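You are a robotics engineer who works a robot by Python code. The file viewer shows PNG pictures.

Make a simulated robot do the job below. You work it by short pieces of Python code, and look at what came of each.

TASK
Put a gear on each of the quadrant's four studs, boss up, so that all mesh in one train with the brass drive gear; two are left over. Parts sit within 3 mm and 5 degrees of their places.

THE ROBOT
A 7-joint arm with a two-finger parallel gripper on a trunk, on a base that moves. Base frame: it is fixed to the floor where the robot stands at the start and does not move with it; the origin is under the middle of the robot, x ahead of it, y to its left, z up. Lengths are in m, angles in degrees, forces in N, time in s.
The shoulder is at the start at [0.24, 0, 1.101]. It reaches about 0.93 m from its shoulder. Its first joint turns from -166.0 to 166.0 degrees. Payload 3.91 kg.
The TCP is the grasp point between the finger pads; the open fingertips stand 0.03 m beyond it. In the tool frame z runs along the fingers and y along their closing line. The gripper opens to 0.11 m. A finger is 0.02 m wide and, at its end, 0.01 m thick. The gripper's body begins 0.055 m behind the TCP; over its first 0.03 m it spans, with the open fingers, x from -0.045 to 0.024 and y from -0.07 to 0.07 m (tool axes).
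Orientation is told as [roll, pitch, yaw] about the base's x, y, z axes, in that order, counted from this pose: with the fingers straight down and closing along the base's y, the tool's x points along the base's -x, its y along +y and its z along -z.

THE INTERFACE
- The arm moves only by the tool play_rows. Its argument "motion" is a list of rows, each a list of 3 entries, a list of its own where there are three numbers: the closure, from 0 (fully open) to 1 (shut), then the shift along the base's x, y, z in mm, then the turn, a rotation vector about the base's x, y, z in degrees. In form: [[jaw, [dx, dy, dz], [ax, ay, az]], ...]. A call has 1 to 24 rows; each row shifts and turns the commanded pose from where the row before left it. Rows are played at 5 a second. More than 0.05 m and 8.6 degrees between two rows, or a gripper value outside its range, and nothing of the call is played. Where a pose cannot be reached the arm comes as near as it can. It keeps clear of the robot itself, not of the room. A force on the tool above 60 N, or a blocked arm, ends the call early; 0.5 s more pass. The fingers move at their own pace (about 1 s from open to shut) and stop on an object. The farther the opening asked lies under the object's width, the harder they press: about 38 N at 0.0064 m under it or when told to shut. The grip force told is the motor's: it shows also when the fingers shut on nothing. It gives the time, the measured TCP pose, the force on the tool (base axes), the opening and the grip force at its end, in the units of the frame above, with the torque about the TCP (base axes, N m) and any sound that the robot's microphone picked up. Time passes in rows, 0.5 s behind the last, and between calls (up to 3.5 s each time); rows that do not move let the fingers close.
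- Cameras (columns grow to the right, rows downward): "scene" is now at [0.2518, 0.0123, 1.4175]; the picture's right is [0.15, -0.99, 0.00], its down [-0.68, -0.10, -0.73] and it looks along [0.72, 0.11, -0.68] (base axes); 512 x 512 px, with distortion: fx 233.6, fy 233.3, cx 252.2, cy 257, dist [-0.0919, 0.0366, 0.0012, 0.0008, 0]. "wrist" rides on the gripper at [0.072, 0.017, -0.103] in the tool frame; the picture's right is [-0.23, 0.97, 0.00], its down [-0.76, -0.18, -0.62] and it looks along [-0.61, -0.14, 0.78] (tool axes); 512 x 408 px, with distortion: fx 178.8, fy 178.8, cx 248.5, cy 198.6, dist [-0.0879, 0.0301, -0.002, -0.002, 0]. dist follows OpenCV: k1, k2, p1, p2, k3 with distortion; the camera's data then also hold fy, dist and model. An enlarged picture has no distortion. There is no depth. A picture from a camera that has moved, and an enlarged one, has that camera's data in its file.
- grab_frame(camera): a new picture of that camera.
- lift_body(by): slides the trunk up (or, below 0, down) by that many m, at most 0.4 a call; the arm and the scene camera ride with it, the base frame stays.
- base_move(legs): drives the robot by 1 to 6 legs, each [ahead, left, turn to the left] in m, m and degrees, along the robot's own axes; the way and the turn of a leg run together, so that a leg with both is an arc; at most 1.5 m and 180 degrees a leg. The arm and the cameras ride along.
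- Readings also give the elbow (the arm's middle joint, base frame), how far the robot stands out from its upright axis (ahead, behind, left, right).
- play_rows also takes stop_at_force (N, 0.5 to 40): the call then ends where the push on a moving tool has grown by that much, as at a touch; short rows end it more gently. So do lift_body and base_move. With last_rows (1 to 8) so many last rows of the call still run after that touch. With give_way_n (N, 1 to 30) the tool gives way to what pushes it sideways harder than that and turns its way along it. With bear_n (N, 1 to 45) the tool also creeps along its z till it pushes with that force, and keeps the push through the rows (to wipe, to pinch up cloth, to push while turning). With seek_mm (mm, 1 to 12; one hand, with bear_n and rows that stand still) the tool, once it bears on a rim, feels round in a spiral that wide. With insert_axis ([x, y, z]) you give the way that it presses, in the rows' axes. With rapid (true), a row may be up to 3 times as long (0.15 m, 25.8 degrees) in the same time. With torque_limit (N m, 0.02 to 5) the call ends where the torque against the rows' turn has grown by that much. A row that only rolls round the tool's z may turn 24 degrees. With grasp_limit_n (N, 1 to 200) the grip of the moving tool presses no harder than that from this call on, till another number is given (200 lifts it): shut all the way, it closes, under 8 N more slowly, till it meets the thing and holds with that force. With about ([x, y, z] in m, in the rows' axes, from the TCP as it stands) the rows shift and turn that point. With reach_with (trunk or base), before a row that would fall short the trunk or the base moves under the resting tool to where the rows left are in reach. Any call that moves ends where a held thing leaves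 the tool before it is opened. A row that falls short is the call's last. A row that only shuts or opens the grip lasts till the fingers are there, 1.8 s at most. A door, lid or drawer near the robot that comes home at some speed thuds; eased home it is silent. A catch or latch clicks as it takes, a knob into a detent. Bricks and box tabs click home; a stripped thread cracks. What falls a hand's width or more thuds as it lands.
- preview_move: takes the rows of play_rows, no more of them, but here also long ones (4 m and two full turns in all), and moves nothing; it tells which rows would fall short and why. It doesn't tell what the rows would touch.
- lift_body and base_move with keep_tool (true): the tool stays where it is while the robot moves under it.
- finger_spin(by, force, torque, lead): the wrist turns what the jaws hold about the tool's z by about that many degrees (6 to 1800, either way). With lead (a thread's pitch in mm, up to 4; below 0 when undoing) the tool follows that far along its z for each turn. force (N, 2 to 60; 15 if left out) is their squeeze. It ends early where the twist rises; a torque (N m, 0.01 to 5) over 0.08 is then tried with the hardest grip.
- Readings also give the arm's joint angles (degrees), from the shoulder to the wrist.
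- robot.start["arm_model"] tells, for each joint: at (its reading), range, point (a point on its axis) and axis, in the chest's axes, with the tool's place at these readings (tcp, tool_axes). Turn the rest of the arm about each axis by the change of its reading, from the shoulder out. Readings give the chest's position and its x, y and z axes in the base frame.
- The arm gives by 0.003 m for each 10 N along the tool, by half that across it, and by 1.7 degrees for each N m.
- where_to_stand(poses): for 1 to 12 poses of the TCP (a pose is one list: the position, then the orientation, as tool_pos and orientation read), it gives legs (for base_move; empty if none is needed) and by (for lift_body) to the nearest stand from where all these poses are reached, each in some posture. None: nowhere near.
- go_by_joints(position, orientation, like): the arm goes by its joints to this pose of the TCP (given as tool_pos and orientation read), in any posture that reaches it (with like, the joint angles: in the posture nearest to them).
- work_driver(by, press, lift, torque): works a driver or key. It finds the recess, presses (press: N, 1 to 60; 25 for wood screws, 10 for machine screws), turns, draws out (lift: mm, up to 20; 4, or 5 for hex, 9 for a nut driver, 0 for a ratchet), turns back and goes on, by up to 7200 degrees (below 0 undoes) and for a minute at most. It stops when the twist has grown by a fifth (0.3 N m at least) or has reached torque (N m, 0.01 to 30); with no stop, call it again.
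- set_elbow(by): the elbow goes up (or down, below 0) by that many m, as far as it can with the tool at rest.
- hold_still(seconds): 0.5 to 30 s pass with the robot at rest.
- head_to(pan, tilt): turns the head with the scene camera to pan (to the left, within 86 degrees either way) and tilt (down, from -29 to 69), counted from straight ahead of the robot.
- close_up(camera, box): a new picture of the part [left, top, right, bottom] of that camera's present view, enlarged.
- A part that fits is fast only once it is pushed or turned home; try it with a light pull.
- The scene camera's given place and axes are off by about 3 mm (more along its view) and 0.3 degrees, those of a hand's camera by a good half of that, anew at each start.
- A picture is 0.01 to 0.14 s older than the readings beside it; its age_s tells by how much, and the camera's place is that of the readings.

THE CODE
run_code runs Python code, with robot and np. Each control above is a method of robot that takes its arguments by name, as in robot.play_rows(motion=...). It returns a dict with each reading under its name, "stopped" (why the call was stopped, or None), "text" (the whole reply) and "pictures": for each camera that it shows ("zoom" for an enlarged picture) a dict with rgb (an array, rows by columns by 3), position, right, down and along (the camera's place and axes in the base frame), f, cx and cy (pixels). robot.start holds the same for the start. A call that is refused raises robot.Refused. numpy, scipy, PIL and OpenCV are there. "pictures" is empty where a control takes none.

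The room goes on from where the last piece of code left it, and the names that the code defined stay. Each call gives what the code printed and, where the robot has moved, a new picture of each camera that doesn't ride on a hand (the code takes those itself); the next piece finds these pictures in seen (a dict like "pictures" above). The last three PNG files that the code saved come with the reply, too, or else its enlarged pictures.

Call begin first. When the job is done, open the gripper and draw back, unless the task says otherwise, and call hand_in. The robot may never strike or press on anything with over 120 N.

Request:
begin()

```text
The code runs in /workdir/runs/start0.
time: 0.0
tool_pos: [0.4951, 0.3286, 1.1423]
orientation: [0.0, 0.0, 0.0]
ft_force: [0.5, 1.1, -0.8]
ft_torque: [-0.02, 0.0, 0.02]
grip_width: 0.1103
finger_force: 0.1
joint angles: [-106.0, 100.5, 59.6, 107.3, 69.2, 114.8, 171.2]
elbow: [0.1722, 0.3479, 1.185]
trunk travel left (down, up): [-0.616, 0.067]
robot x, y, heading: [-0.0024, 0.0016, 0.1]
stands out: [0.541, 0.34, 0.417, 0.34]
chest position: [0.1394, 0.0008, 1.1022]
chest axes: [[1.0, 0.0, 0.0], [0.0, 1.0, 0.0], [0.0, 0.0, 1.0]]
head pan, tilt: [8.5, 43.2]
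at 0 s; pictures: scene
```

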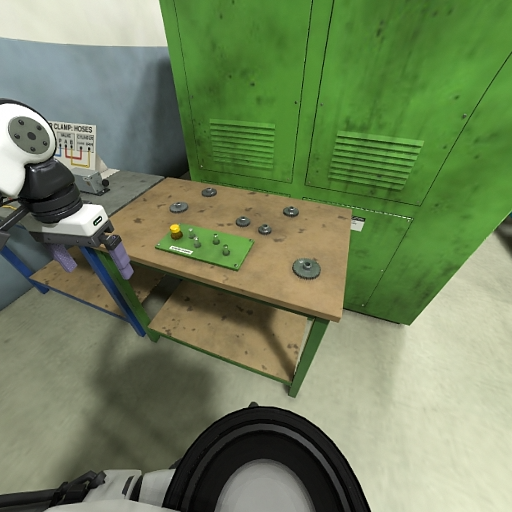

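```python
print({k:(v if k not in ('pictures',) else list(v.keys())) for k,v in robot.start.items()})
r=robot.close_up(camera="scene", box=[140,170,340,300])
print(r['text'])
r=robot.close_up(camera="scene", box=[150,205,260,285])
r=robot.grab_frame(camera="wrist")
print(r['text'])
from PIL import Image
Image.fromarray(r['pictures']['wrist']['rgb']).save('w.png')
```

```text
{'stopped': None, 'text': 'time: 0.0\ntool_pos: [0.4951, 0.3286, 1.1423]\norientation: [0.0, 0.0, 0.0]\nft_force: [0.5, 1.1, -0.8]\nft_torque: [-0.02, 0.0, 0.02]\ngrip_width: 0.1103\nfinger_force: 0.1\njoint angles: [-106.0, 100.5, 59.6, 107.3, 69.2, 114.8, 171.2]\nelbow: [0.1722, 0.3479, 1.185]\ntrunk travel left (down, up): [-0.616, 0.067]\nrobot x, y, heading: [-0.0024, 0.0016, 0.1]\nstands out: [0.541, 0.34, 0.417, 0.34]\nchest position: [0.1394, 0.0008, 1.1022]\nchest axes: [[1.0, 0.0, 0.0], [0.0, 1.0, 0.0], [0.0, 0.0, 1.0]]\nhead pan, tilt: [8.5, 43.2]', 'time': 0.0, 'tool_pos': [0.4951, 0.3286, 1.1423], 'orientation': [0.0, 0.0, 0.0], 'ft_force': [0.5, 1.1, -0.8], 'ft_torque': [-0.02, 0.0, 0.02], 'grip_width': 0.1103, 'finger_force': 0.1, 'joint angles': [-106.0, 100.5, 59.6, 107.3, 69.2, 114.8, 171.2], 'elbow': [0.1722, 0.3479, 1.185], 'trunk travel left (down, up)': [-0.616, 0.067], 'robot x, y, heading': [-0.0024, 0.0016, 0.1], 'stands out': [0.541, 0.34, 0.417, 0.34], 'chest position': [0.1394, 0.0008, 1.1022], 'chest axes': [[1.0, 0.0, 0.0], [0.0, 1.0, 0.0], [0.0, 0.0, 1.0]], 'head pan, tilt': [8.5, 43.2], 'pictures': ['scene', 'wrist'], 'arm_model': {'at': [-105.97, 100.52, 59.63, 107.29, 69.23, 114.82, 171.2], 'range': [[-164.0, 164.0], [-66.0, 124.0], [-147.0, 147.0], [2.0, 147.0], [-164.0, 164.0], [-115.0, 115.0], [-172.0, 172.0]], 'point': [[0.1, 0.0, 0.1], [0.1, 0.0, 0.0], [0.0708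, 0.1021, 0.0197], [0.0328, 0.3455, 0.0832], [0.1359, 0.3629, 0.143], [0.3554, 0.3289, 0.2459], [0.3555, 0.3289, 0.1759]], 'axis': [[0.0, 0.0, -1.0], [0.9614, 0.2752, 0.0], [-0.2705, 0.9452, 0.1825], [0.4427, 0.2905, -0.8483], [0.8966, -0.139, 0.4204], [0.1531, 0.9882, 0.0002], [0.0006, 0.0001, -1.0]], 'slides': [False, False, False, False, False, False, False], 'tcp': [0.3555, 0.3289, 0.0409], 'tool_axes': [[-1.0, 0.0001, -0.0006], [0.0001, 1.0, 0.0001], [0.0006, 0.0001, -1.0]]}}
2.49 times; it has an f, cx and cy of its own
taken
at 0 s; pictures: w.png
```

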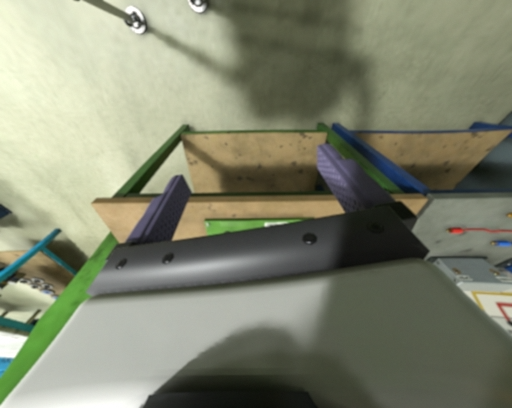

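```python
def save(r,name,cam=None):
    p=r['pictures']; k=cam or list(p.keys())[0]
    Image.fromarray(p[k]['rgb']).save(name); return p[k]
a=save(robot.close_up(camera="scene", box=[140,170,340,300]),'a.png')
b=save(robot.close_up(camera="scene", box=[150,205,260,285]),'b.png')
print({k:v for k,v in a.items() if k!='rgb'},a['rgb'].shape)
print({k:v for k,v in robot.start['pictures']['scene'].items() if k!='rgb'})
print({k:v for k,v in robot.start['pictures']['wrist'].items() if k!='rgb'})
```

```text
{'position': array([0.2518, 0.0123, 1.4175]), 'right': array([ 0.1479, -0.989 ,  0.    ]), 'down': array([-0.6765, -0.1012, -0.7294]), 'along': array([ 0.7214,  0.1079, -0.6841]), 'f': 580.6, 'cx': 288.4, 'cy': 313.3, 'age_s': 0.053} (512, 512, 3)
{'position': array([0.2518, 0.0123, 1.4175]), 'right': array([ 0.1479, -0.989 ,  0.    ]), 'down': array([-0.6765, -0.1012, -0.7294]), 'along': array([ 0.7214,  0.1079, -0.6841]), 'f': 233.6, 'cx': 252.2, 'cy': 257.0, 'fy': 233.3, 'dist': array([-0.0919,  0.0366,  0.0012,  0.0008,  0.    ]), 'model': 'radial', 'age_s': 0.053}
{'position': array([0.4218, 0.3462, 1.247 ]), 'right': array([ 2.273e-01,  9.738e-01, -2.000e-04]), 'down': array([ 0.7615, -0.1775,  0.6234]), 'along': array([ 0.6071, -0.1419, -0.7819]), 'f': 178.8, 'cx': 248.5, 'cy': 198.6, 'fy': 178.8, 'dist': array([-0.0879,  0.0301, -0.002 , -0.002 ,  0.    ]), 'model': 'radial', 'age_s': 0.044}
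at 0 s; pictures: a.png, b.png
```

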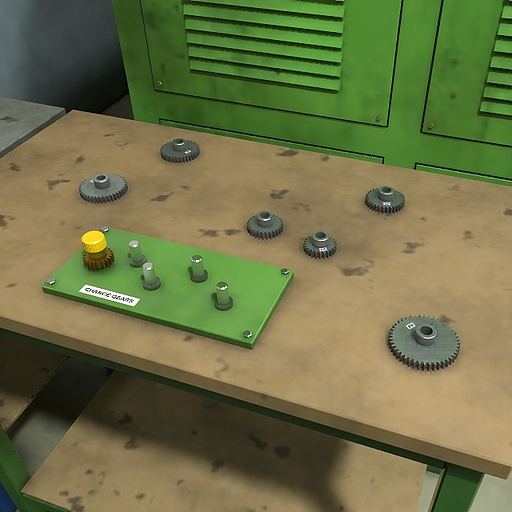

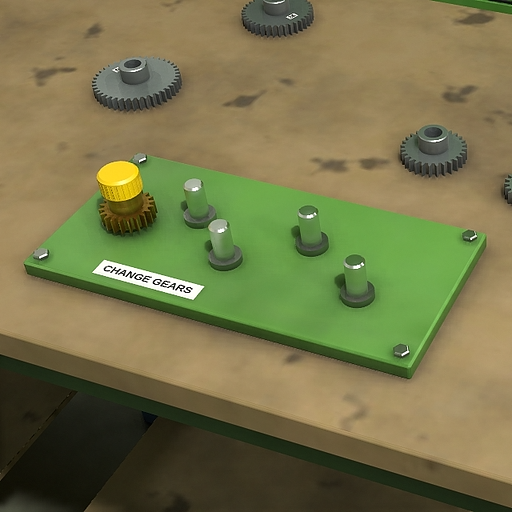

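```python
import cv2
np.set_printoptions(precision=4,suppress=True,linewidth=150)
def ray(p,u,v):
    if 'dist' in p and p.get('dist') is not None:
        K=np.array([[p['f'],0,p['cx']],[0,p.get('fy',p['f']),p['cy']],[0,0,1.]])
        x,y=cv2.undistortPointsIter(np.array([[[u,v]]],float),K,np.array(p['dist'],float),None,None,(3,100,1e-10))[0,0]
    else:
        x=(u-p['cx'])/p['f']; y=(v-p['cy'])/p['f']
    d=np.array(p['along'])+x*np.array(p['right'])+y*np.array(p['down'])
    return d/np.linalg.norm(d)
def onz(p,u,v,z):
    d=ray(p,u,v); o=np.array(p['position']); return o+d*(z-o[2])/d[2]
def proj(p,P):
    P=np.atleast_2d(P)-np.array(p['position'])
    Z=P@np.array(p['along']); x=P@np.array(p['right'])/Z; y=P@np.array(p['down'])/Z
    if 'dist' in p and p.get('dist') is not None:
        k1,k2,p1,p2,k3=p['dist']; r2=x*x+y*y; s=1+k1*r2+k2*r2*r2+k3*r2**3
        x,y=x*s+2*p1*x*y+p2*(r2+2*x*x), y*s+p1*(r2+2*y*y)+2*p2*x*y
    return np.stack([p['f']*x+p['cx'],p.get('fy',p['f'])*y+p['cy']],1)
def tri(obs):
    A=np.zeros((3,3));B=np.zeros(3)
    for p,u,v in obs:
        d=ray(p,u,v);M=np.eye(3)-np.outer(d,d);A+=M;B+=M@np.array(p['position'])
    X=np.linalg.solve(A,B)
    return X,[np.round(proj(p,X)[0]-[u,v],1) for p,u,v in obs]
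s0=robot.start['pictures']['scene']
print('foot',onz(s0,293,397,0),onz(s0,152,342,0))
for z in (0.7,0.75,0.8,0.85,0.9):
    print(z,onz(s0,339,316,z),onz(s0,351,207,z),onz(s0,166,177,z),onz(s0,100,250,z), onz(s0,205,247,z))
r=robot.lift_body(by=-0.1); print(r['text'])
```

```text
foot [ 0.6637 -0.1531  0.    ] [0.8493 0.7621 0.    ]
0.7 [ 0.7487 -0.2277  0.7   ] [ 1.5284 -0.393   0.7   ] [1.7668 0.88   0.7   ] [0.9496 0.8586 0.7   ] [1.0439 0.3564 0.7   ]
0.75 [ 0.7141 -0.211   0.75  ] [ 1.4394 -0.3648  0.75  ] [1.6612 0.8196 0.75  ] [0.901  0.7996 0.75  ] [0.9887 0.3324 0.75  ]
0.8 [ 0.6794 -0.1943  0.8   ] [ 1.3505 -0.3365  0.8   ] [1.5556 0.7591 0.8   ] [0.8524 0.7406 0.8   ] [0.9335 0.3084 0.8   ]
0.85 [ 0.6448 -0.1775  0.85  ] [ 1.2615 -0.3083  0.85  ] [1.4501 0.6986 0.85  ] [0.8037 0.6816 0.85  ] [0.8783 0.2845 0.85  ]
0.9 [ 0.6102 -0.1608  0.9   ] [ 1.1726 -0.28    0.9   ] [1.3445 0.6382 0.9   ] [0.7551 0.6227 0.9   ] [0.8231 0.2605 0.9   ]
time: 1.9
tool_pos: [0.4946, 0.3292, 1.0428]
orientation: [0.0, 0.0, 0.0]
ft_force: [0.8, 0.1, -1.1]
ft_torque: [-0.03, -0.01, -0.02]
grip_width: 0.1103
finger_force: 0.0
joint angles: [-105.9, 100.6, 59.5, 107.2, 69.2, 114.9, 171.2]
elbow: [0.1708, 0.346, 1.0862]
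trunk travel left (down, up): [-0.516, 0.167]
robot x, y, heading: [-0.0024, 0.0016, 0.1]
stands out: [0.541, 0.34, 0.417, 0.34]
chest position: [0.1402, -0.0006, 1.0001]
chest axes: [[1.0, 0.0, 0.0001], [0.0, 1.0, 0.0], [-0.0001, 0.0, 1.0]]
head pan, tilt: [8.5, 43.2]
at 2 s; pictures: scene
```

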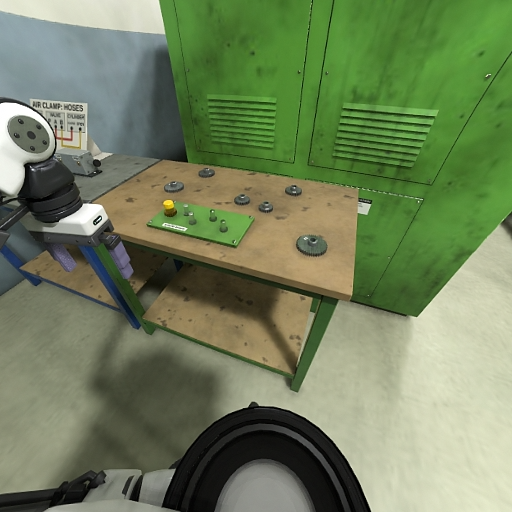

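```python
s1=seen['scene']
a1=save(robot.close_up(camera="scene", box=[140,150,340,280]),'a.png')
b1=save(robot.close_up(camera="scene", box=[142,180,262,260]),'b.png')
print(s1['position'],s1['along'])
```

```text
[0.2517 0.0123 1.3171] [ 0.7215  0.1079 -0.684 ]
at 2 s; pictures: a.png, b.png
```

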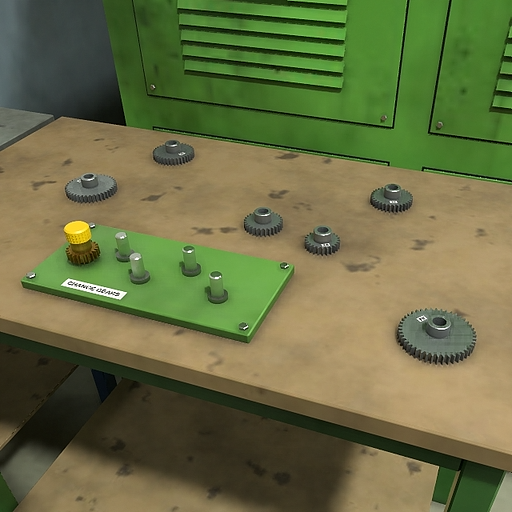

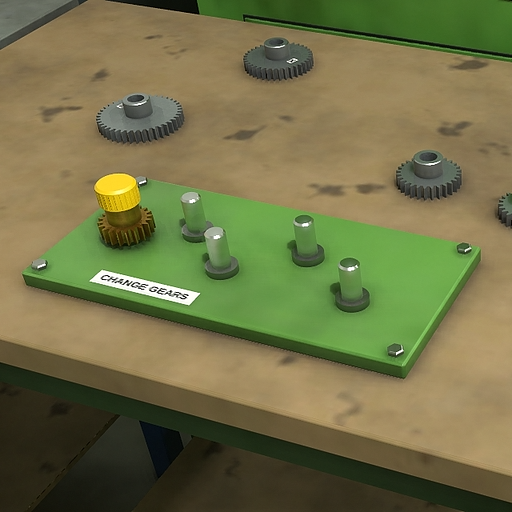

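```python
pts={'scrFL':((41,253),(39,263)),'scrFR':((401,349),(395,348)),'scrBR':((470,234),(464,246)),'knob':((118,172),(116,184)),
's1':((193,184),(190,197)),'s2':((219,225),(215,232)),'s3':((308,211),(304,220)),'s4':((355,260),(349,263)),'gA':((133,63),(136,98)),'gC':((433,132),(428,156)),'cFR':((411,369),(405,368))}
for k,(p,q) in pts.items(): print(k,*tri([(b,*p),(b1,*q)]))
pts={'gA':((101,178),(89,176)),'gB':((179,142),(172,143)),'gC':((264,215),(262,211)),'gD':((320,235),(323,229)),'gE':((386,189),(392,187)),'gF':((426,329),(439,320)),'tcorner':((72,110),(62,117))}
for k,(p,q) in pts.items(): print(k,*tri([(a,*p),(a1,*q)]))
print(tri([(s0,339,316),(s1,351,294)]))
```

```text
scrFL [0.8338 0.444  0.8815] [array([-0.3,  0.1]), array([ 0.3, -0.1])]
scrFR [0.772  0.1444 0.8811] [array([-0.3,  0.1]), array([ 0.3, -0.1])]
scrBR [0.9055 0.1154 0.8826] [array([-0.4,  0.1]), array([ 0.3, -0. ])]
knob [0.8934 0.3953 0.9218] [array([-0.1,  0.1]), array([ 0.1, -0.1])]
s1 [0.9018 0.3388 0.9101] [array([-0.4,  0.1]), array([ 0.4, -0.1])]
s2 [0.852  0.3    0.9121] [array([-0.1,  0.1]), array([ 0.1, -0.1])]
s3 [0.8801 0.2379 0.9112] [array([0., 0.]), array([-0., -0.])]
s4 [0.8291 0.1892 0.9103] [array([-0.5,  0.1]), array([ 0.5, -0.1])]
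gA [1.1103 0.4773 0.8881] [array([-0.3,  0.1]), array([ 0.3, -0.1])]
gC [1.0308 0.1676 0.8915] [array([-0.2,  0.1]), array([ 0.2, -0. ])]
cFR [0.7634 0.1359 0.8707] [array([-0.3,  0. ]), array([ 0.3, -0.1])]
gA [1.1001 0.4718 0.893 ] [array([ 0.2, -0. ]), array([-0.2,  0. ])]
gB [1.2502 0.375  0.8933] [array([-0.2,  0.1]), array([ 0.2, -0. ])]
gC [1.0344 0.1696 0.8887] [array([-0.1,  0. ]), array([ 0.1, -0. ])]
gD [0.9829 0.0722 0.8957] [array([0.2, 0. ]), array([-0.3, -0. ])]
gE [ 1.1491 -0.0241  0.8859] [array([-0.3,  0. ]), array([0.3, 0. ])]
gF [ 0.8061 -0.0847  0.889 ] [array([-0.1,  0. ]), array([ 0., -0.])]
tcorner [1.4296 0.6789 0.8586] [array([ 0.4, -0. ]), array([-0.4,  0. ])]
(array([ 0.6313, -0.173 ,  0.8682]), [array([0.6, 0.3]), array([-0.7, -0.4])])
at 2 s; pictures: none, as the robot has not moved
```

```python
r=robot.lift_body(by=0.1)
r=robot.base_move(legs=[[0.08,0.385,0],[0,0,-11.7],[0.19,0,0]]); print(r['text'])
r=robot.head_to(pan=0,tilt=50); print(r['text'])
```

```text
time: 9.4
tool_pos: [0.8194, 0.571, 1.1402]
orientation: [0.0, 0.0, -11.7]
ft_force: [0.4, 0.6, 0.7]
ft_torque: [0.01, 0.01, 0.01]
grip_width: 0.1103
finger_force: 0.2
joint angles: [-106.0, 100.4, 59.6, 107.4, 69.3, 114.9, 171.2]
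elbow: [0.5052, 0.6515, 1.1831]
trunk travel left (down, up): [-0.617, 0.066]
robot x, y, heading: [0.269, 0.353, -11.9]
stands out: [0.541, 0.34, 0.417, 0.34]
chest position: [0.4056, 0.3205, 1.1023]
chest axes: [[0.9798, -0.2001, -0.0005], [0.2001, 0.9798, 0.0], [0.0005, -0.0001, 1.0]]
head pan, tilt: [8.5, 43.2]
time: 10.5
tool_pos: [0.8195, 0.571, 1.1405]
orientation: [0.0, 0.0, -11.7]
ft_force: [0.2, -0.2, -0.3]
ft_torque: [0.04, 0.05, -0.03]
grip_width: 0.1103
finger_force: 0.0
joint angles: [-106.0, 100.4, 59.6, 107.4, 69.3, 114.9, 171.2]
elbow: [0.5071, 0.6549, 1.1831]
trunk travel left (down, up): [-0.617, 0.066]
robot x, y, heading: [0.2706, 0.3488, -11.6]
stands out: [0.541, 0.34, 0.417, 0.34]
chest position: [0.4058, 0.3204, 1.1024]
chest axes: [[0.9798, -0.2001, 0.0], [0.2001, 0.9798, 0.0], [0.0, 0.0, 1.0]]
head pan, tilt: [0.0, 50.1]
at 11 s; pictures: scene
```

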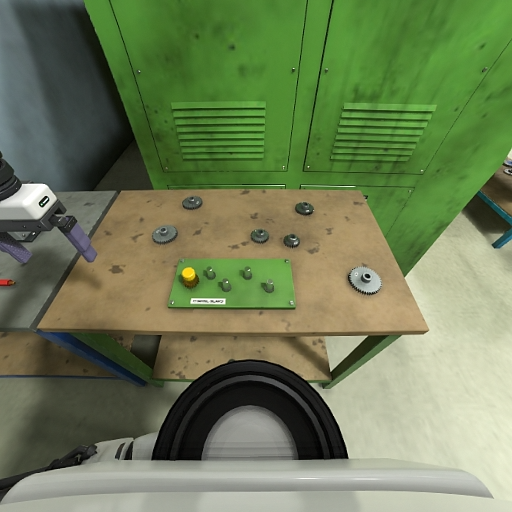

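```python
s2=seen['scene']
def cu(cam,u,v,h,name=None):
    r=robot.close_up(camera=cam, box=[int(u-h),int(v-h),int(u+h),int(v+h)])
    p=r['pictures']['zoom']
    if name: Image.fromarray(p['rgb']).save(name)
    return p
G={'A':(165,234),'B':(192,202),'C':(260,236),'D':(292,240),'E':(304,208),'F':(365,280)}
Z={k:cu('scene',*v,22) for k,v in G.items()}
im=np.vstack([np.hstack([Z[k]['rgb'] for k in 'ABC']),np.hstack([Z[k]['rgb'] for k in 'DEF'])])
Image.fromarray(im).save('g.png')
p2a=cu('scene',208,283,42,'a.png'); p2b=cu('scene',256,283,42,'b.png')
print({k:(v['f'],v['rgb'].shape) for k,v in Z.items()},p2a['f'])
```

```text
{'A': (2591.8, (512, 512, 3)), 'B': (2621.4, (512, 512, 3)), 'C': (2698.3, (512, 512, 3)), 'D': (2682.6, (512, 512, 3)), 'E': (2646.5, (512, 512, 3)), 'F': (2553.4, (512, 512, 3))} 1394.2
at 11 s; pictures: g.png, a.png, b.png
```

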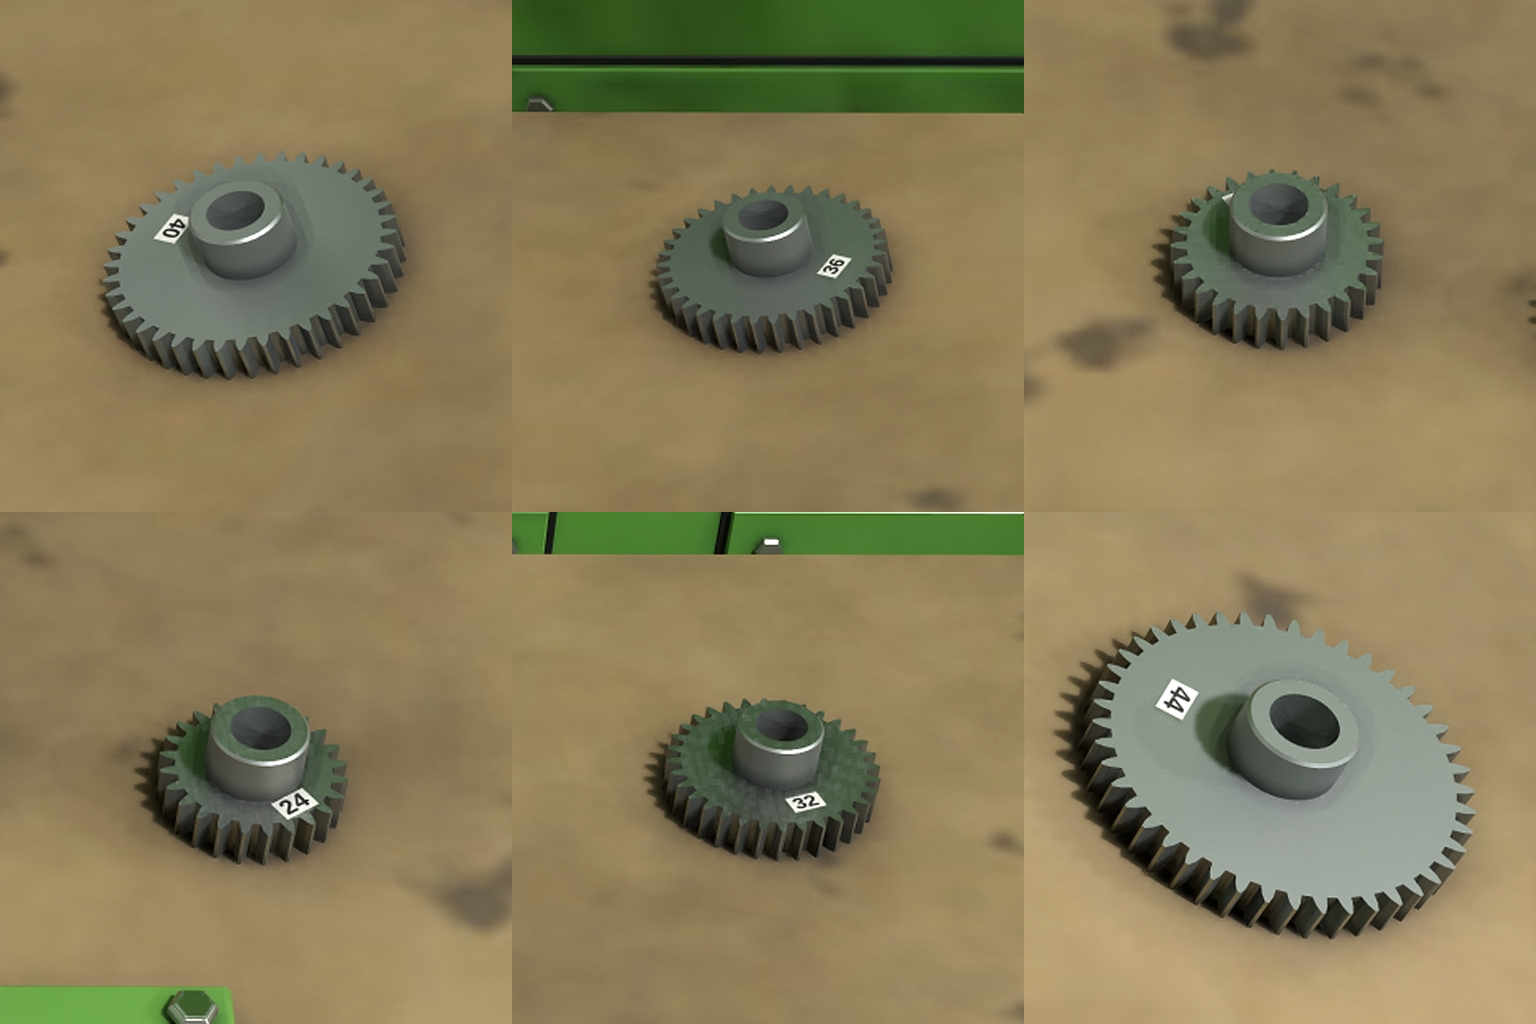

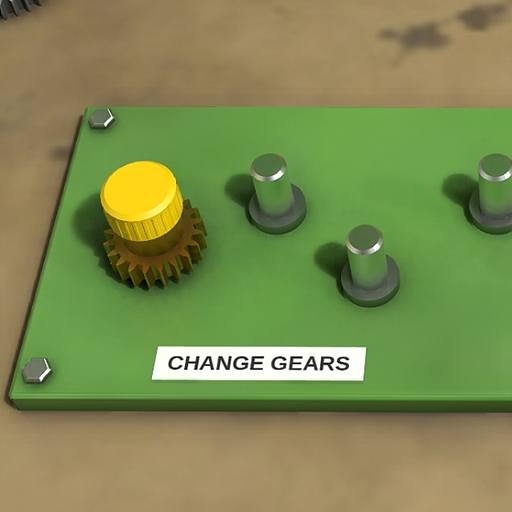

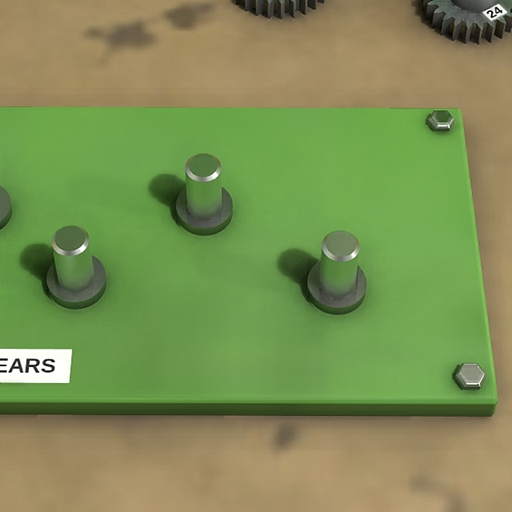

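```python
obs={'knob':[(b,118,172),(b1,116,184),(p2a,139.5,188.5)],
's1':[(b,193,184),(b1,190,197),(p2a,268.5,165.5)],
's2':[(b,219,225),(b1,215,232),(p2a,365,238),(p2b,71,239)],
's3':[(b,308,211),(b1,304,220),(p2b,203.5,165.5)],
's4':[(b,355,260),(b1,349,263),(p2b,340.5,243.5)],
'scrFL':[(b,41,253),(b1,39,263),(p2a,35.5,369)],
'scrFR':[(b,401,349),(b1,395,348),(p2b,470,375)],
'scrBR':[(b,470,234),(b1,464,246),(p2b,440,119)],
'gA':[(a,101,178),(a1,89,176),(Z['A'],235,210)],
'gB':[(a,179,142),(a1,172,143),(Z['B'],763-512,214)],
'gC':[(a,264,215),(a1,262,211),(Z['C'],1278-1024,204)],
'gD':[(a,320,235),(a1,323,229),(Z['D'],260,728-512)],
'gE':[(a,386,189),(a1,392,187),(Z['E'],782-512,724-512)],
'gF':[(a,426,329),(a1,439,320),(Z['F'],1304-1024,721-512)]}
P={}
for k,o in obs.items():
    P[k],e=tri(o); print(k,P[k],e)
ks=['knob','s1','s2','s3','s4']
for i in range(5):
    print([round(1000*np.linalg.norm((P[ks[i]]-P[ks[j]])[:2]),1) for j in range(5)])
```

```text
knob [0.8874 0.3908 0.9266] [array([ 0.9, -0.1]), array([ 0.9, -1.3]), array([-2.5,  3.4])]
s1 [0.8997 0.3369 0.9124] [array([ 0.6, -0.5]), array([ 1.2, -1.1]), array([-2.3,  3.7])]
s2 [0.853  0.2994 0.9125] [array([ 1.1, -1.1]), array([ 1.4, -1.1]), array([-1.6,  2.5]), array([-1.4,  2.7])]
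s3 [0.8802 0.2373 0.9118] [array([ 0.7, -0.7]), array([ 0.7, -0.8]), array([-1.7,  3.2])]
s4 [0.8283 0.1883 0.9117] [array([ 0.2, -0.5]), array([ 1.2, -0.9]), array([-1.7,  3.1])]
scrFL [0.837  0.4454 0.8795] [array([ 0.5, -0.7]), array([ 1.2, -0.5]), array([-2.3,  3.4])]
scrFR [0.7737 0.1444 0.8802] [array([ 0.3, -0.7]), array([ 0.9, -0.6]), array([-1.4,  2.8])]
scrBR [0.9093 0.1158 0.8802] [array([-0.1, -0.6]), array([ 0.6, -0.1]), array([-0.6,  1.5])]
gA [1.1063 0.4745 0.8901] [array([ 0.4, -0.5]), array([ 0.1, -0.1]), array([-2.1,  4.1])]
gB [1.2598 0.3778 0.8897] [array([ 0. , -0.6]), array([ 0.5, -0.3]), array([-2.2,  5.9])]
gC [1.0313 0.1684 0.8915] [array([ 0.2, -0.3]), array([ 0.5, -0.6]), array([-3.1,  6. ])]
gD [0.9902 0.0726 0.8915] [array([ 0.4, -0.5]), array([-0.1, -0. ]), array([-1.1,  3.1])]
gE [ 1.138  -0.024   0.8924] [array([-0.1,  0.1]), array([ 0.6, -0.7]), array([-2. ,  3.4])]
gF [ 0.8034 -0.0844  0.8916] [array([0.1, 0. ]), array([ 0.2, -0.3]), array([-1.1,  1.9])]
[np.float64(0.0), np.float64(55.3), np.float64(97.7), np.float64(153.6), np.float64(210.9)]
[np.float64(55.3), np.float64(0.0), np.float64(59.8), np.float64(101.4), np.float64(164.8)]
[np.float64(97.7), np.float64(59.8), np.float64(0.0), np.float64(67.7), np.float64(113.8)]
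[np.float64(153.6), np.float64(101.4), np.float64(67.7), np.float64(0.0), np.float64(71.4)]
[np.float64(210.9), np.float64(164.8), np.float64(113.8), np.float64(71.4), np.float64(0.0)]
at 11 s; pictures: none, as the robot has not moved
```

```python
from scipy.spatial.transform import Rotation as Rot
R0=np.diag([-1.,1,-1])
def Rm(o): return Rot.from_euler('xyz',o,degrees=True)
last=r
def st():
    global last
    last=robot.hold_still(seconds=0.5); return last
JAW=0.0
def rows_to(pos,ori=None,jaw=None,step=30,astep=7,frm=None):
    frm=frm or last
    p0=np.array(frm['tool_pos']); o0=Rm(frm['orientation'])
    d=(np.array(pos)-p0)*1000
    rv=np.zeros(3) if ori is None else (Rm(ori)*o0.inv()).as_rotvec(degrees=True)
    n=int(max(1,np.ceil(np.linalg.norm(d)/step),np.ceil(np.linalg.norm(rv)/astep)))
    j=JAW if jaw is None else jaw
    return [[float(j),[float(x) for x in d/n],[float(x) for x in rv/n]] for _ in range(n)]
def brief(r):
    print('t',r['time'],'pos',r['tool_pos'],'ori',r['orientation'],'F',r['ft_force'],'T',r['ft_torque'],'w',r['grip_width'],'gf',r['finger_force'],'stop',r['stopped'])
    extra=[l for l in r['text'].split('\n') if l.split(':')[0] not in ('time','tool_pos','orientation','ft_force','ft_torque','grip_width','finger_force','elbow','trunk travel left (down, up)','robot x, y, heading','stands out','chest position','chest axes','head pan, tilt')]
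    print('   ',' | '.join(extra))
def go(pos,ori=None,jaw=None,step=30,astep=7,quiet=False,**kw):
    global last,JAW
    if jaw is not None: JAW=jaw
    rows=rows_to(pos,ori,None,step,astep)
    for i in range(0,len(rows),24):
        last=robot.play_rows(motion=rows[i:i+24],**kw)
        if last['stopped']: break
    if not quiet: brief(last)
    return last
rows=rows_to([0.90,0.30,1.04],[0,0,-11.7])
print(robot.preview_move(motion=rows)['text'])
for yaw in (-101.7,-56.7,33.3,78.3):
    print(yaw,robot.preview_move(motion=rows+[[0,[0,0,0],[0,0,yaw+11.7]]])['text'])
```

```text
every row is in reach
-101.7 would fall short: row 12 (row 12: joint 6, 7 at its end (1 is at the shoulder); short by 0.001 m and 44.0 degrees; another posture of the arm reaches the last pose; with reach_with the robot looks for a place from which the rows are in reach)
-56.7 every row is in reach
33.3 every row is in reach
78.3 every row is in reach
at 11 s; pictures: scene
```

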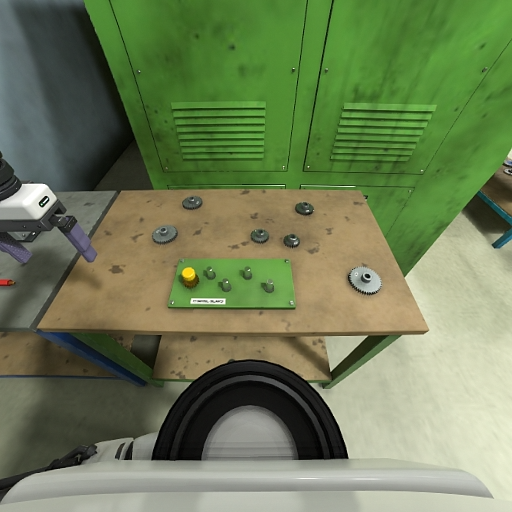

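```python
go([0.90,0.30,1.04],[0,0,-11.7])
def wp(name=None):
    p=robot.grab_frame(camera='wrist')['pictures']['wrist']
    if name: Image.fromarray(p['rgb']).resize((1024,816),Image.LANCZOS).save(name)
    return p
w1=wp('w.png')
print(proj(w1,np.array([P[k] for k in ks])))
```

```text
t 13.2 pos [0.8999, 0.3008, 1.0419] ori [0.1, 0.0, -11.6] F [-0.3, -0.3, -0.4] T [-0.01, -0.01, 0.02] w 0.1103 gf 0.1 stop None
    joint angles: [-75.5, 109.1, 77.3, 120.0, 67.3, 91.1, 133.2] | joints allow a turn about the tool's z of: [40.0, -40.0]
[[319.4504  93.5916]
 [275.5913 120.8144]
 [231.8012  97.1242]
 [200.2039 139.2081]
 [145.5142 119.504 ]]
at 13 s; pictures: scene, w.png
```

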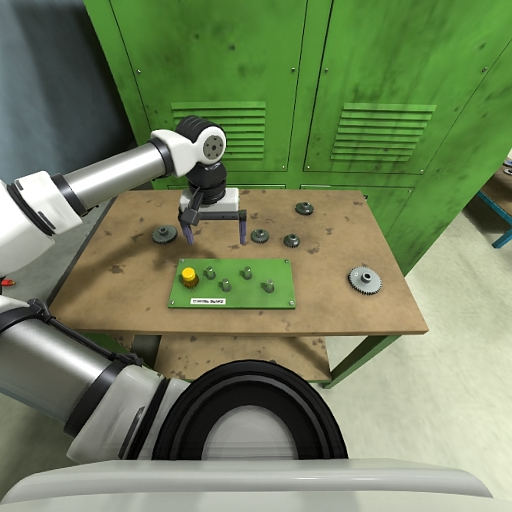

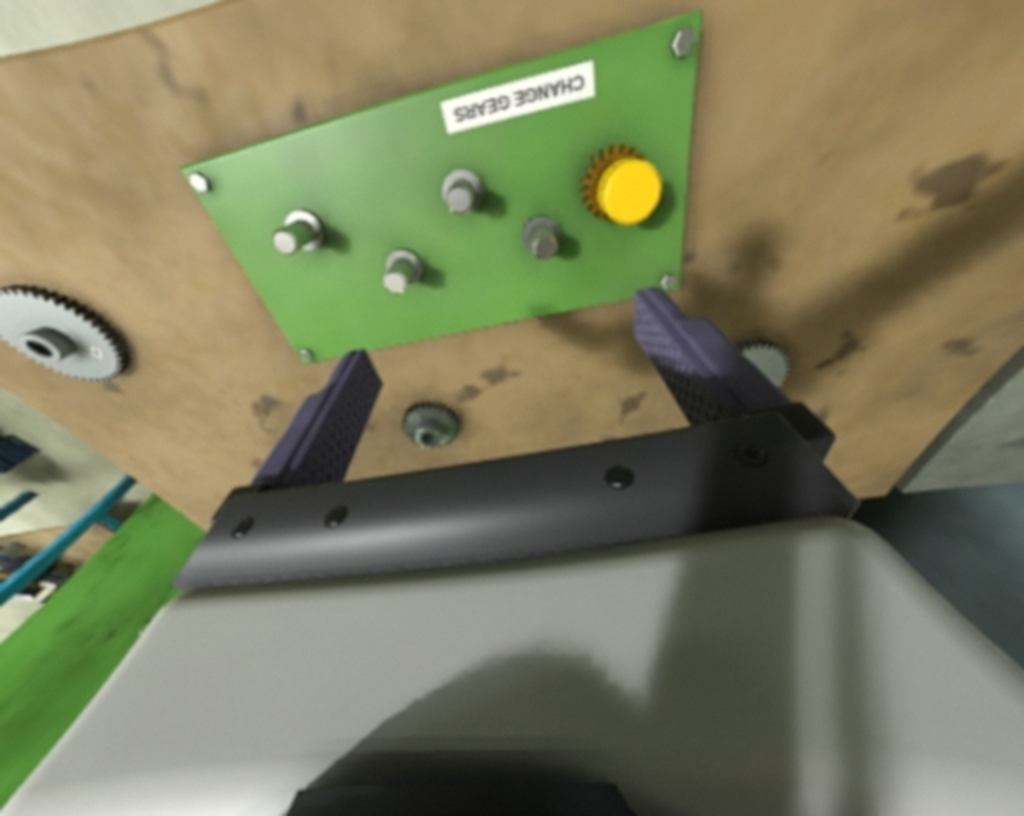

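```python
wa=cu('wrist',290,105,50,'a.png'); wb=cu('wrist',185,118,55,'b.png')
print({k:v for k,v in wa.items() if k!='rgb'},wa['rgb'].shape)
sc=cu('scene',215,215,42,'c.png')
```

```text
{'position': array([0.8298, 0.3308, 1.1459]), 'right': array([0.4159, 0.9095, 0.0019]), 'down': array([ 0.7113, -0.3266,  0.6223]), 'along': array([ 0.5666, -0.2574, -0.7827]), 'f': 676.9, 'cx': 87.9, 'cy': 575.0, 'age_s': 0.026} (410, 512, 3)
at 13 s; pictures: a.png, b.png, c.png
```

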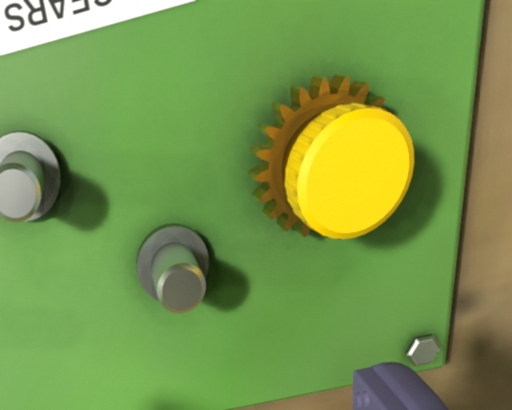

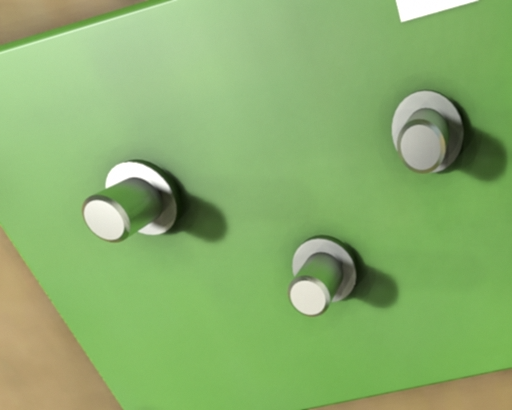

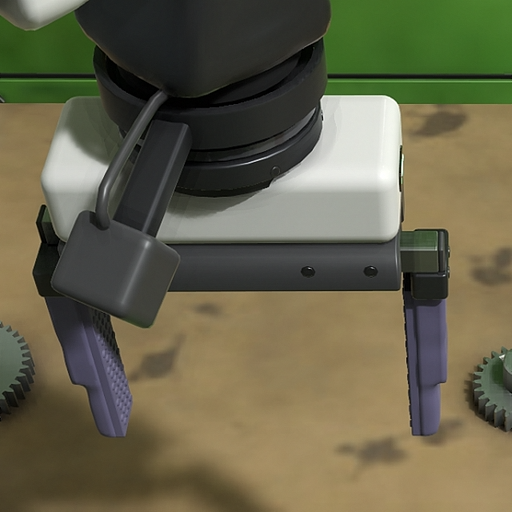

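```python
def zoom_at(cam,X,rad,full=None):
    full=full or robot.grab_frame(camera=cam)['pictures'][cam]
    H,W=full['rgb'].shape[:2]
    ang=np.linspace(0,2*np.pi,12)
    uv=proj(full,np.array(X)+rad*np.stack([np.cos(ang),np.sin(ang),0*ang],1))
    c=(uv.min(0)+uv.max(0))/2; h=max((uv.max(0)-uv.min(0)).max()/2,34 if cam=='wrist' else 30)
    box=[int(max(0,c[0]-h)),int(max(0,c[1]-h)),int(min(W,c[0]+h)),int(min(H,c[1]+h))]
    if box[2]-box[0]<20 or box[3]-box[1]<20: return None
    return robot.close_up(camera=cam,box=box)['pictures']['zoom']
def ortho(p,X,rad,n=300):
    # top view: image up = +x, image left = +y
    s=np.linspace(rad,-rad,n); gx,gy=np.meshgrid(s,s,indexing='ij')
    uv=proj(p,np.stack([X[0]+gx.ravel(),X[1]+gy.ravel(),np.full(n*n,X[2])],1)).astype(np.float32)
    return cv2.remap(p['rgb'],uv[:,0].reshape(n,n),uv[:,1].reshape(n,n),cv2.INTER_CUBIC)
views=[]
def collect(keys=ks):
    r=st(); full=wp(); v={'pos':np.array(r['tool_pos']),'ori':np.array(r['orientation']),'full':full,'z':{}}
    for k in keys:
        uv=proj(full,P[k])[0]
        if 15<uv[0]<497 and 15<uv[1]<230: v['z'][k]=zoom_at('wrist',P[k],0.022,full)
    views.append(v); return v
collect()
for pos,yaw in [([0.90,0.33,0.99],-11.7),([0.86,0.22,0.99],-11.7),([0.87,0.25,0.99],-50),([0.89,0.30,0.99],33),([0.87,0.31,0.99],78),([0.87,0.27,1.0],120)]:
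    go(pos,[0,0,yaw]); collect()
def sheet(tiles,cols,name):
    h,w=tiles[0].shape[:2]; tiles=list(tiles)+[np.zeros_like(tiles[0])]*((-len(tiles))%cols)
    Image.fromarray(np.vstack([np.hstack(tiles[i:i+cols]) for i in range(0,len(tiles),cols)])).save(name)
sheet([ortho(v['z'][k],P[k],0.022,200) if v['z'].get(k) else np.zeros((200,200,3),np.uint8) for k in ks for v in views],len(views),'a.png')
```

```text
t 14.6 pos [0.8992, 0.3306, 0.9916] ori [0.0, 0.0, -11.6] F [-0.3, -0.5, 0.5] T [0.01, -0.01, -0.02] w 0.1103 gf 0.0 stop None
    joint angles: [-79.3, 105.6, 83.0, 122.3, 73.2, 87.4, 136.4] | joints allow a turn about the tool's z of: [40.0, -70.0]
t 16.3 pos [0.8609, 0.2202, 0.9898] ori [0.1, -0.1, -11.6] F [-0.3, 0.4, -0.2] T [-0.04, 0.02, 0.01] w 0.1103 gf 0.1 stop None
    joint angles: [-65.8, 108.4, 82.7, 128.2, 71.2, 84.3, 117.4] | joints allow a turn about the tool's z of: [60.0, -290.0]
t 18.3 pos [0.8722, 0.25, 0.9889] ori [-0.3, -0.1, -49.9] F [-0.4, 0.0, 0.7] T [-0.01, -0.02, 0.01] w 0.1103 gf 0.0 stop None
    joint angles: [-69.5, 102.7, 80.7, 127.3, 74.1, 89.4, 159.6] | joints allow a turn about the tool's z of: [10.0, -120.0]
t 21.6 pos [0.8893, 0.3002, 0.9904] ori [0.3, 0.1, 33.0] F [-0.5, 0.6, 0.3] T [0.0, 0.01, 0.0] w 0.1103 gf 0.0 stop None
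    joint angles: [-76.4, 108.1, 84.2, 124.6, 71.6, 84.5, 87.2] | joints allow a turn about the tool's z of: [90.0, -60.0]
t 23.9 pos [0.8704, 0.3105, 0.9892] ori [0.1, -0.1, 77.9] F [0.2, 1.3, 0.2] T [0.01, 0.02, 0.01] w 0.1103 gf 0.2 stop None
    joint angles: [-80.1, 108.4, 83.1, 128.1, 71.2, 84.0, 42.3] | joints allow a turn about the tool's z of: [130.0, -40.0]
t 26.2 pos [0.8708, 0.2695, 1.0008] ori [0.1, -0.2, 120.0] F [0.3, 0.5, -0.2] T [0.0, -0.01, 0.02] w 0.1103 gf 0.0 stop None
    joint angles: [-73.6, 108.7, 81.4, 127.1, 69.9, 85.5, -5.7] | joints allow a turn about the tool's z of: [180.0, -60.0]
at 27 s; pictures: scene, a.png
```

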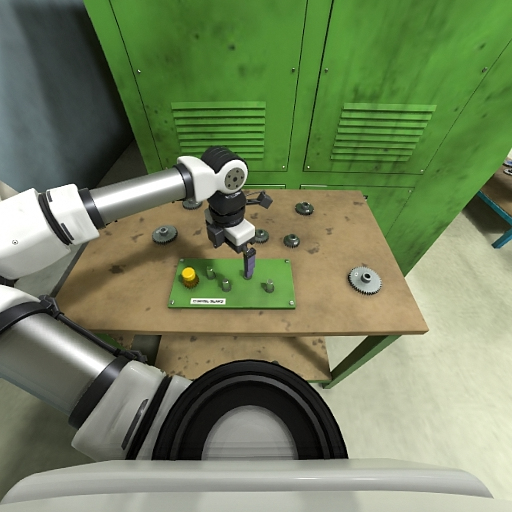

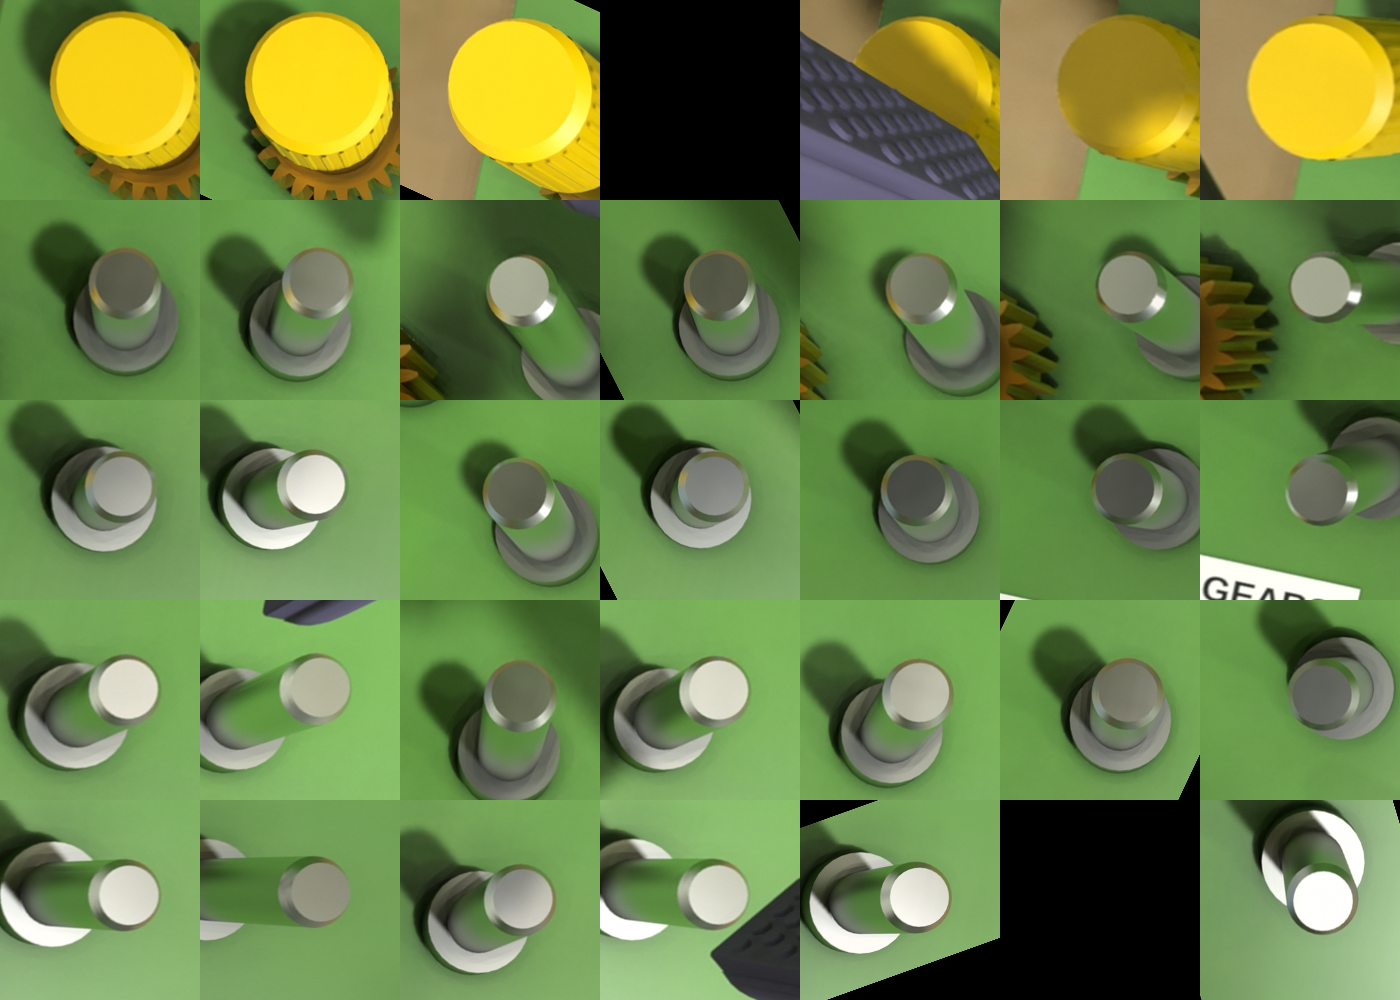

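```python
from scipy import ndimage as ndi, optimize as opt
def fitcircle(p,X,r0,search=0.004,rad=None,dr=0.0004,ret=False):
    rad=rad or r0+search+0.003; n=int(2*rad/0.0001)+1
    im=ortho(p,X,rad,n).astype(float); sc=2*rad/(n-1)
    gi=np.stack([ndi.gaussian_filter(im[...,c],1.5,order=(1,0)) for c in range(3)],-1)
    gj=np.stack([ndi.gaussian_filter(im[...,c],1.5,order=(0,1)) for c in range(3)],-1)
    th=np.linspace(0,2*np.pi,120,endpoint=False); c_,s_=np.cos(th),np.sin(th)
    def score(q):
        ii=q[0]+q[2]*c_; jj=q[1]+q[2]*s_
        g=np.stack([ndi.map_coordinates(gi[...,c],[ii,jj],order=1)*c_+ndi.map_coordinates(gj[...,c],[ii,jj],order=1)*s_ for c in range(3)],-1)
        return np.mean(np.sqrt(np.minimum(np.linalg.norm(g,axis=1),15)))
    m=(n-1)/2; S=search/sc; best=[]
    g=np.arange(-S,S+1,2.0); I,J=np.meshgrid(g+m,g+m,indexing='ij')
    for rr in np.arange(r0-dr,r0+dr+1e-9,0.0002)/sc:
        ii=np.rint(I[...,None]+rr*c_).astype(int).clip(0,n-1); jj=np.rint(J[...,None]+rr*s_).astype(int).clip(0,n-1)
        v=np.sqrt(np.minimum(np.linalg.norm(gi[ii,jj]*c_[:,None]+gj[ii,jj]*s_[:,None],axis=-1),15)).mean(-1)
        k=np.unravel_index(v.argmax(),v.shape); best.append((v[k],I[k],J[k],rr))
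    q=np.array(max(best)[1:])
    res=opt.minimize(lambda q:-score(q),q,method='Nelder-Mead',options={'initial_simplex':np.vstack([q,q+np.eye(3)])})
    q=res.x; C=np.array([X[0]+(m-q[0])*sc,X[1]+(m-q[1])*sc,X[2]])
    vis=im.astype(np.uint8).copy(); cv2.circle(vis,(int(q[1]*16),int(q[0]*16)),int(q[2]*16),(255,0,0),1,cv2.LINE_AA,4)
    return C,q[2]*sc,-res.fun,cv2.resize(vis,(200,200),interpolation=cv2.INTER_AREA)
OBS=[];tiles=[]
for k in ks:
    for i,v in enumerate(views):
        p=v['z'].get(k)
        if p is None or (k=='knob' and i==4): tiles.append(np.zeros((200,200,3),np.uint8)); continue
        C,rr,s,vis=fitcircle(p,P[k]+[0.0025,-0.0042,0],0.0140 if k=='knob' else 0.0065,search=0.003,dr=0.0002)
        tiles.append(vis); OBS.append((k,p,proj(p,C)[0])); print(k,i,np.round(C*1000,1),round(rr*1000,2),round(s,2))
sheet(tiles,len(views),'a.png')
```

```text
knob 0 [891.6 386.4 926.6] 14.09 2.88
knob 1 [891.8 387.4 926.6] 14.03 2.89
knob 2 [890.7 388.1 926.6] 14.12 2.98
knob 5 [891.  386.1 926.6] 14.08 2.09
knob 6 [890.1 388.2 926.6] 14.18 2.82
s1 0 [903.7 331.3 912.4] 6.5 2.4
s1 1 [903.9 332.6 912.4] 6.48 2.69
s1 2 [902.8 332.6 912.4] 6.61 3.62
s1 3 [903.4 332.7 912.4] 6.45 2.78
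s1 4 [902.9 332.5 912.4] 6.49 2.8
s1 5 [903.  330.7 912.4] 6.51 3.68
s1 6 [902.4 332.3 912.4] 6.59 3.83
s2 0 [856.  294.4 912.5] 6.53 3.56
s2 1 [856.5 295.8 912.5] 6.63 3.87
s2 2 [855.  295.6 912.5] 6.49 2.75
s2 3 [856.1 296.1 912.5] 6.46 2.93
s2 4 [855.4 295.8 912.5] 6.46 2.98
s2 5 [855.5 293.8 912.5] 6.47 2.64
s2 6 [854.9 295.3 912.5] 6.53 2.79
s3 0 [882.7 231.  911.8] 6.72 3.82
s3 1 [883.  232.8 911.8] 6.5 3.39
s3 2 [881.8 232.7 911.8] 6.52 2.57
s3 3 [882.4 233.1 911.8] 6.65 3.78
s3 4 [882.  232.9 911.8] 6.58 3.6
s3 5 [881.9 231.1 911.8] 6.49 2.59
s3 6 [881.3 232.4 911.8] 6.54 2.73
s4 0 [829.3 181.8 911.7] 6.66 3.87
s4 1 [830.  183.7 911.7] 6.51 3.2
s4 2 [828.5 183.1 911.7] 6.63 3.53
s4 3 [829.4 184.2 911.7] 6.57 3.86
s4 4 [829.  184.1 911.7] 6.5 3.87
s4 6 [828.2 183.1 911.7] 6.5 3.87
at 27 s; pictures: a.png
```

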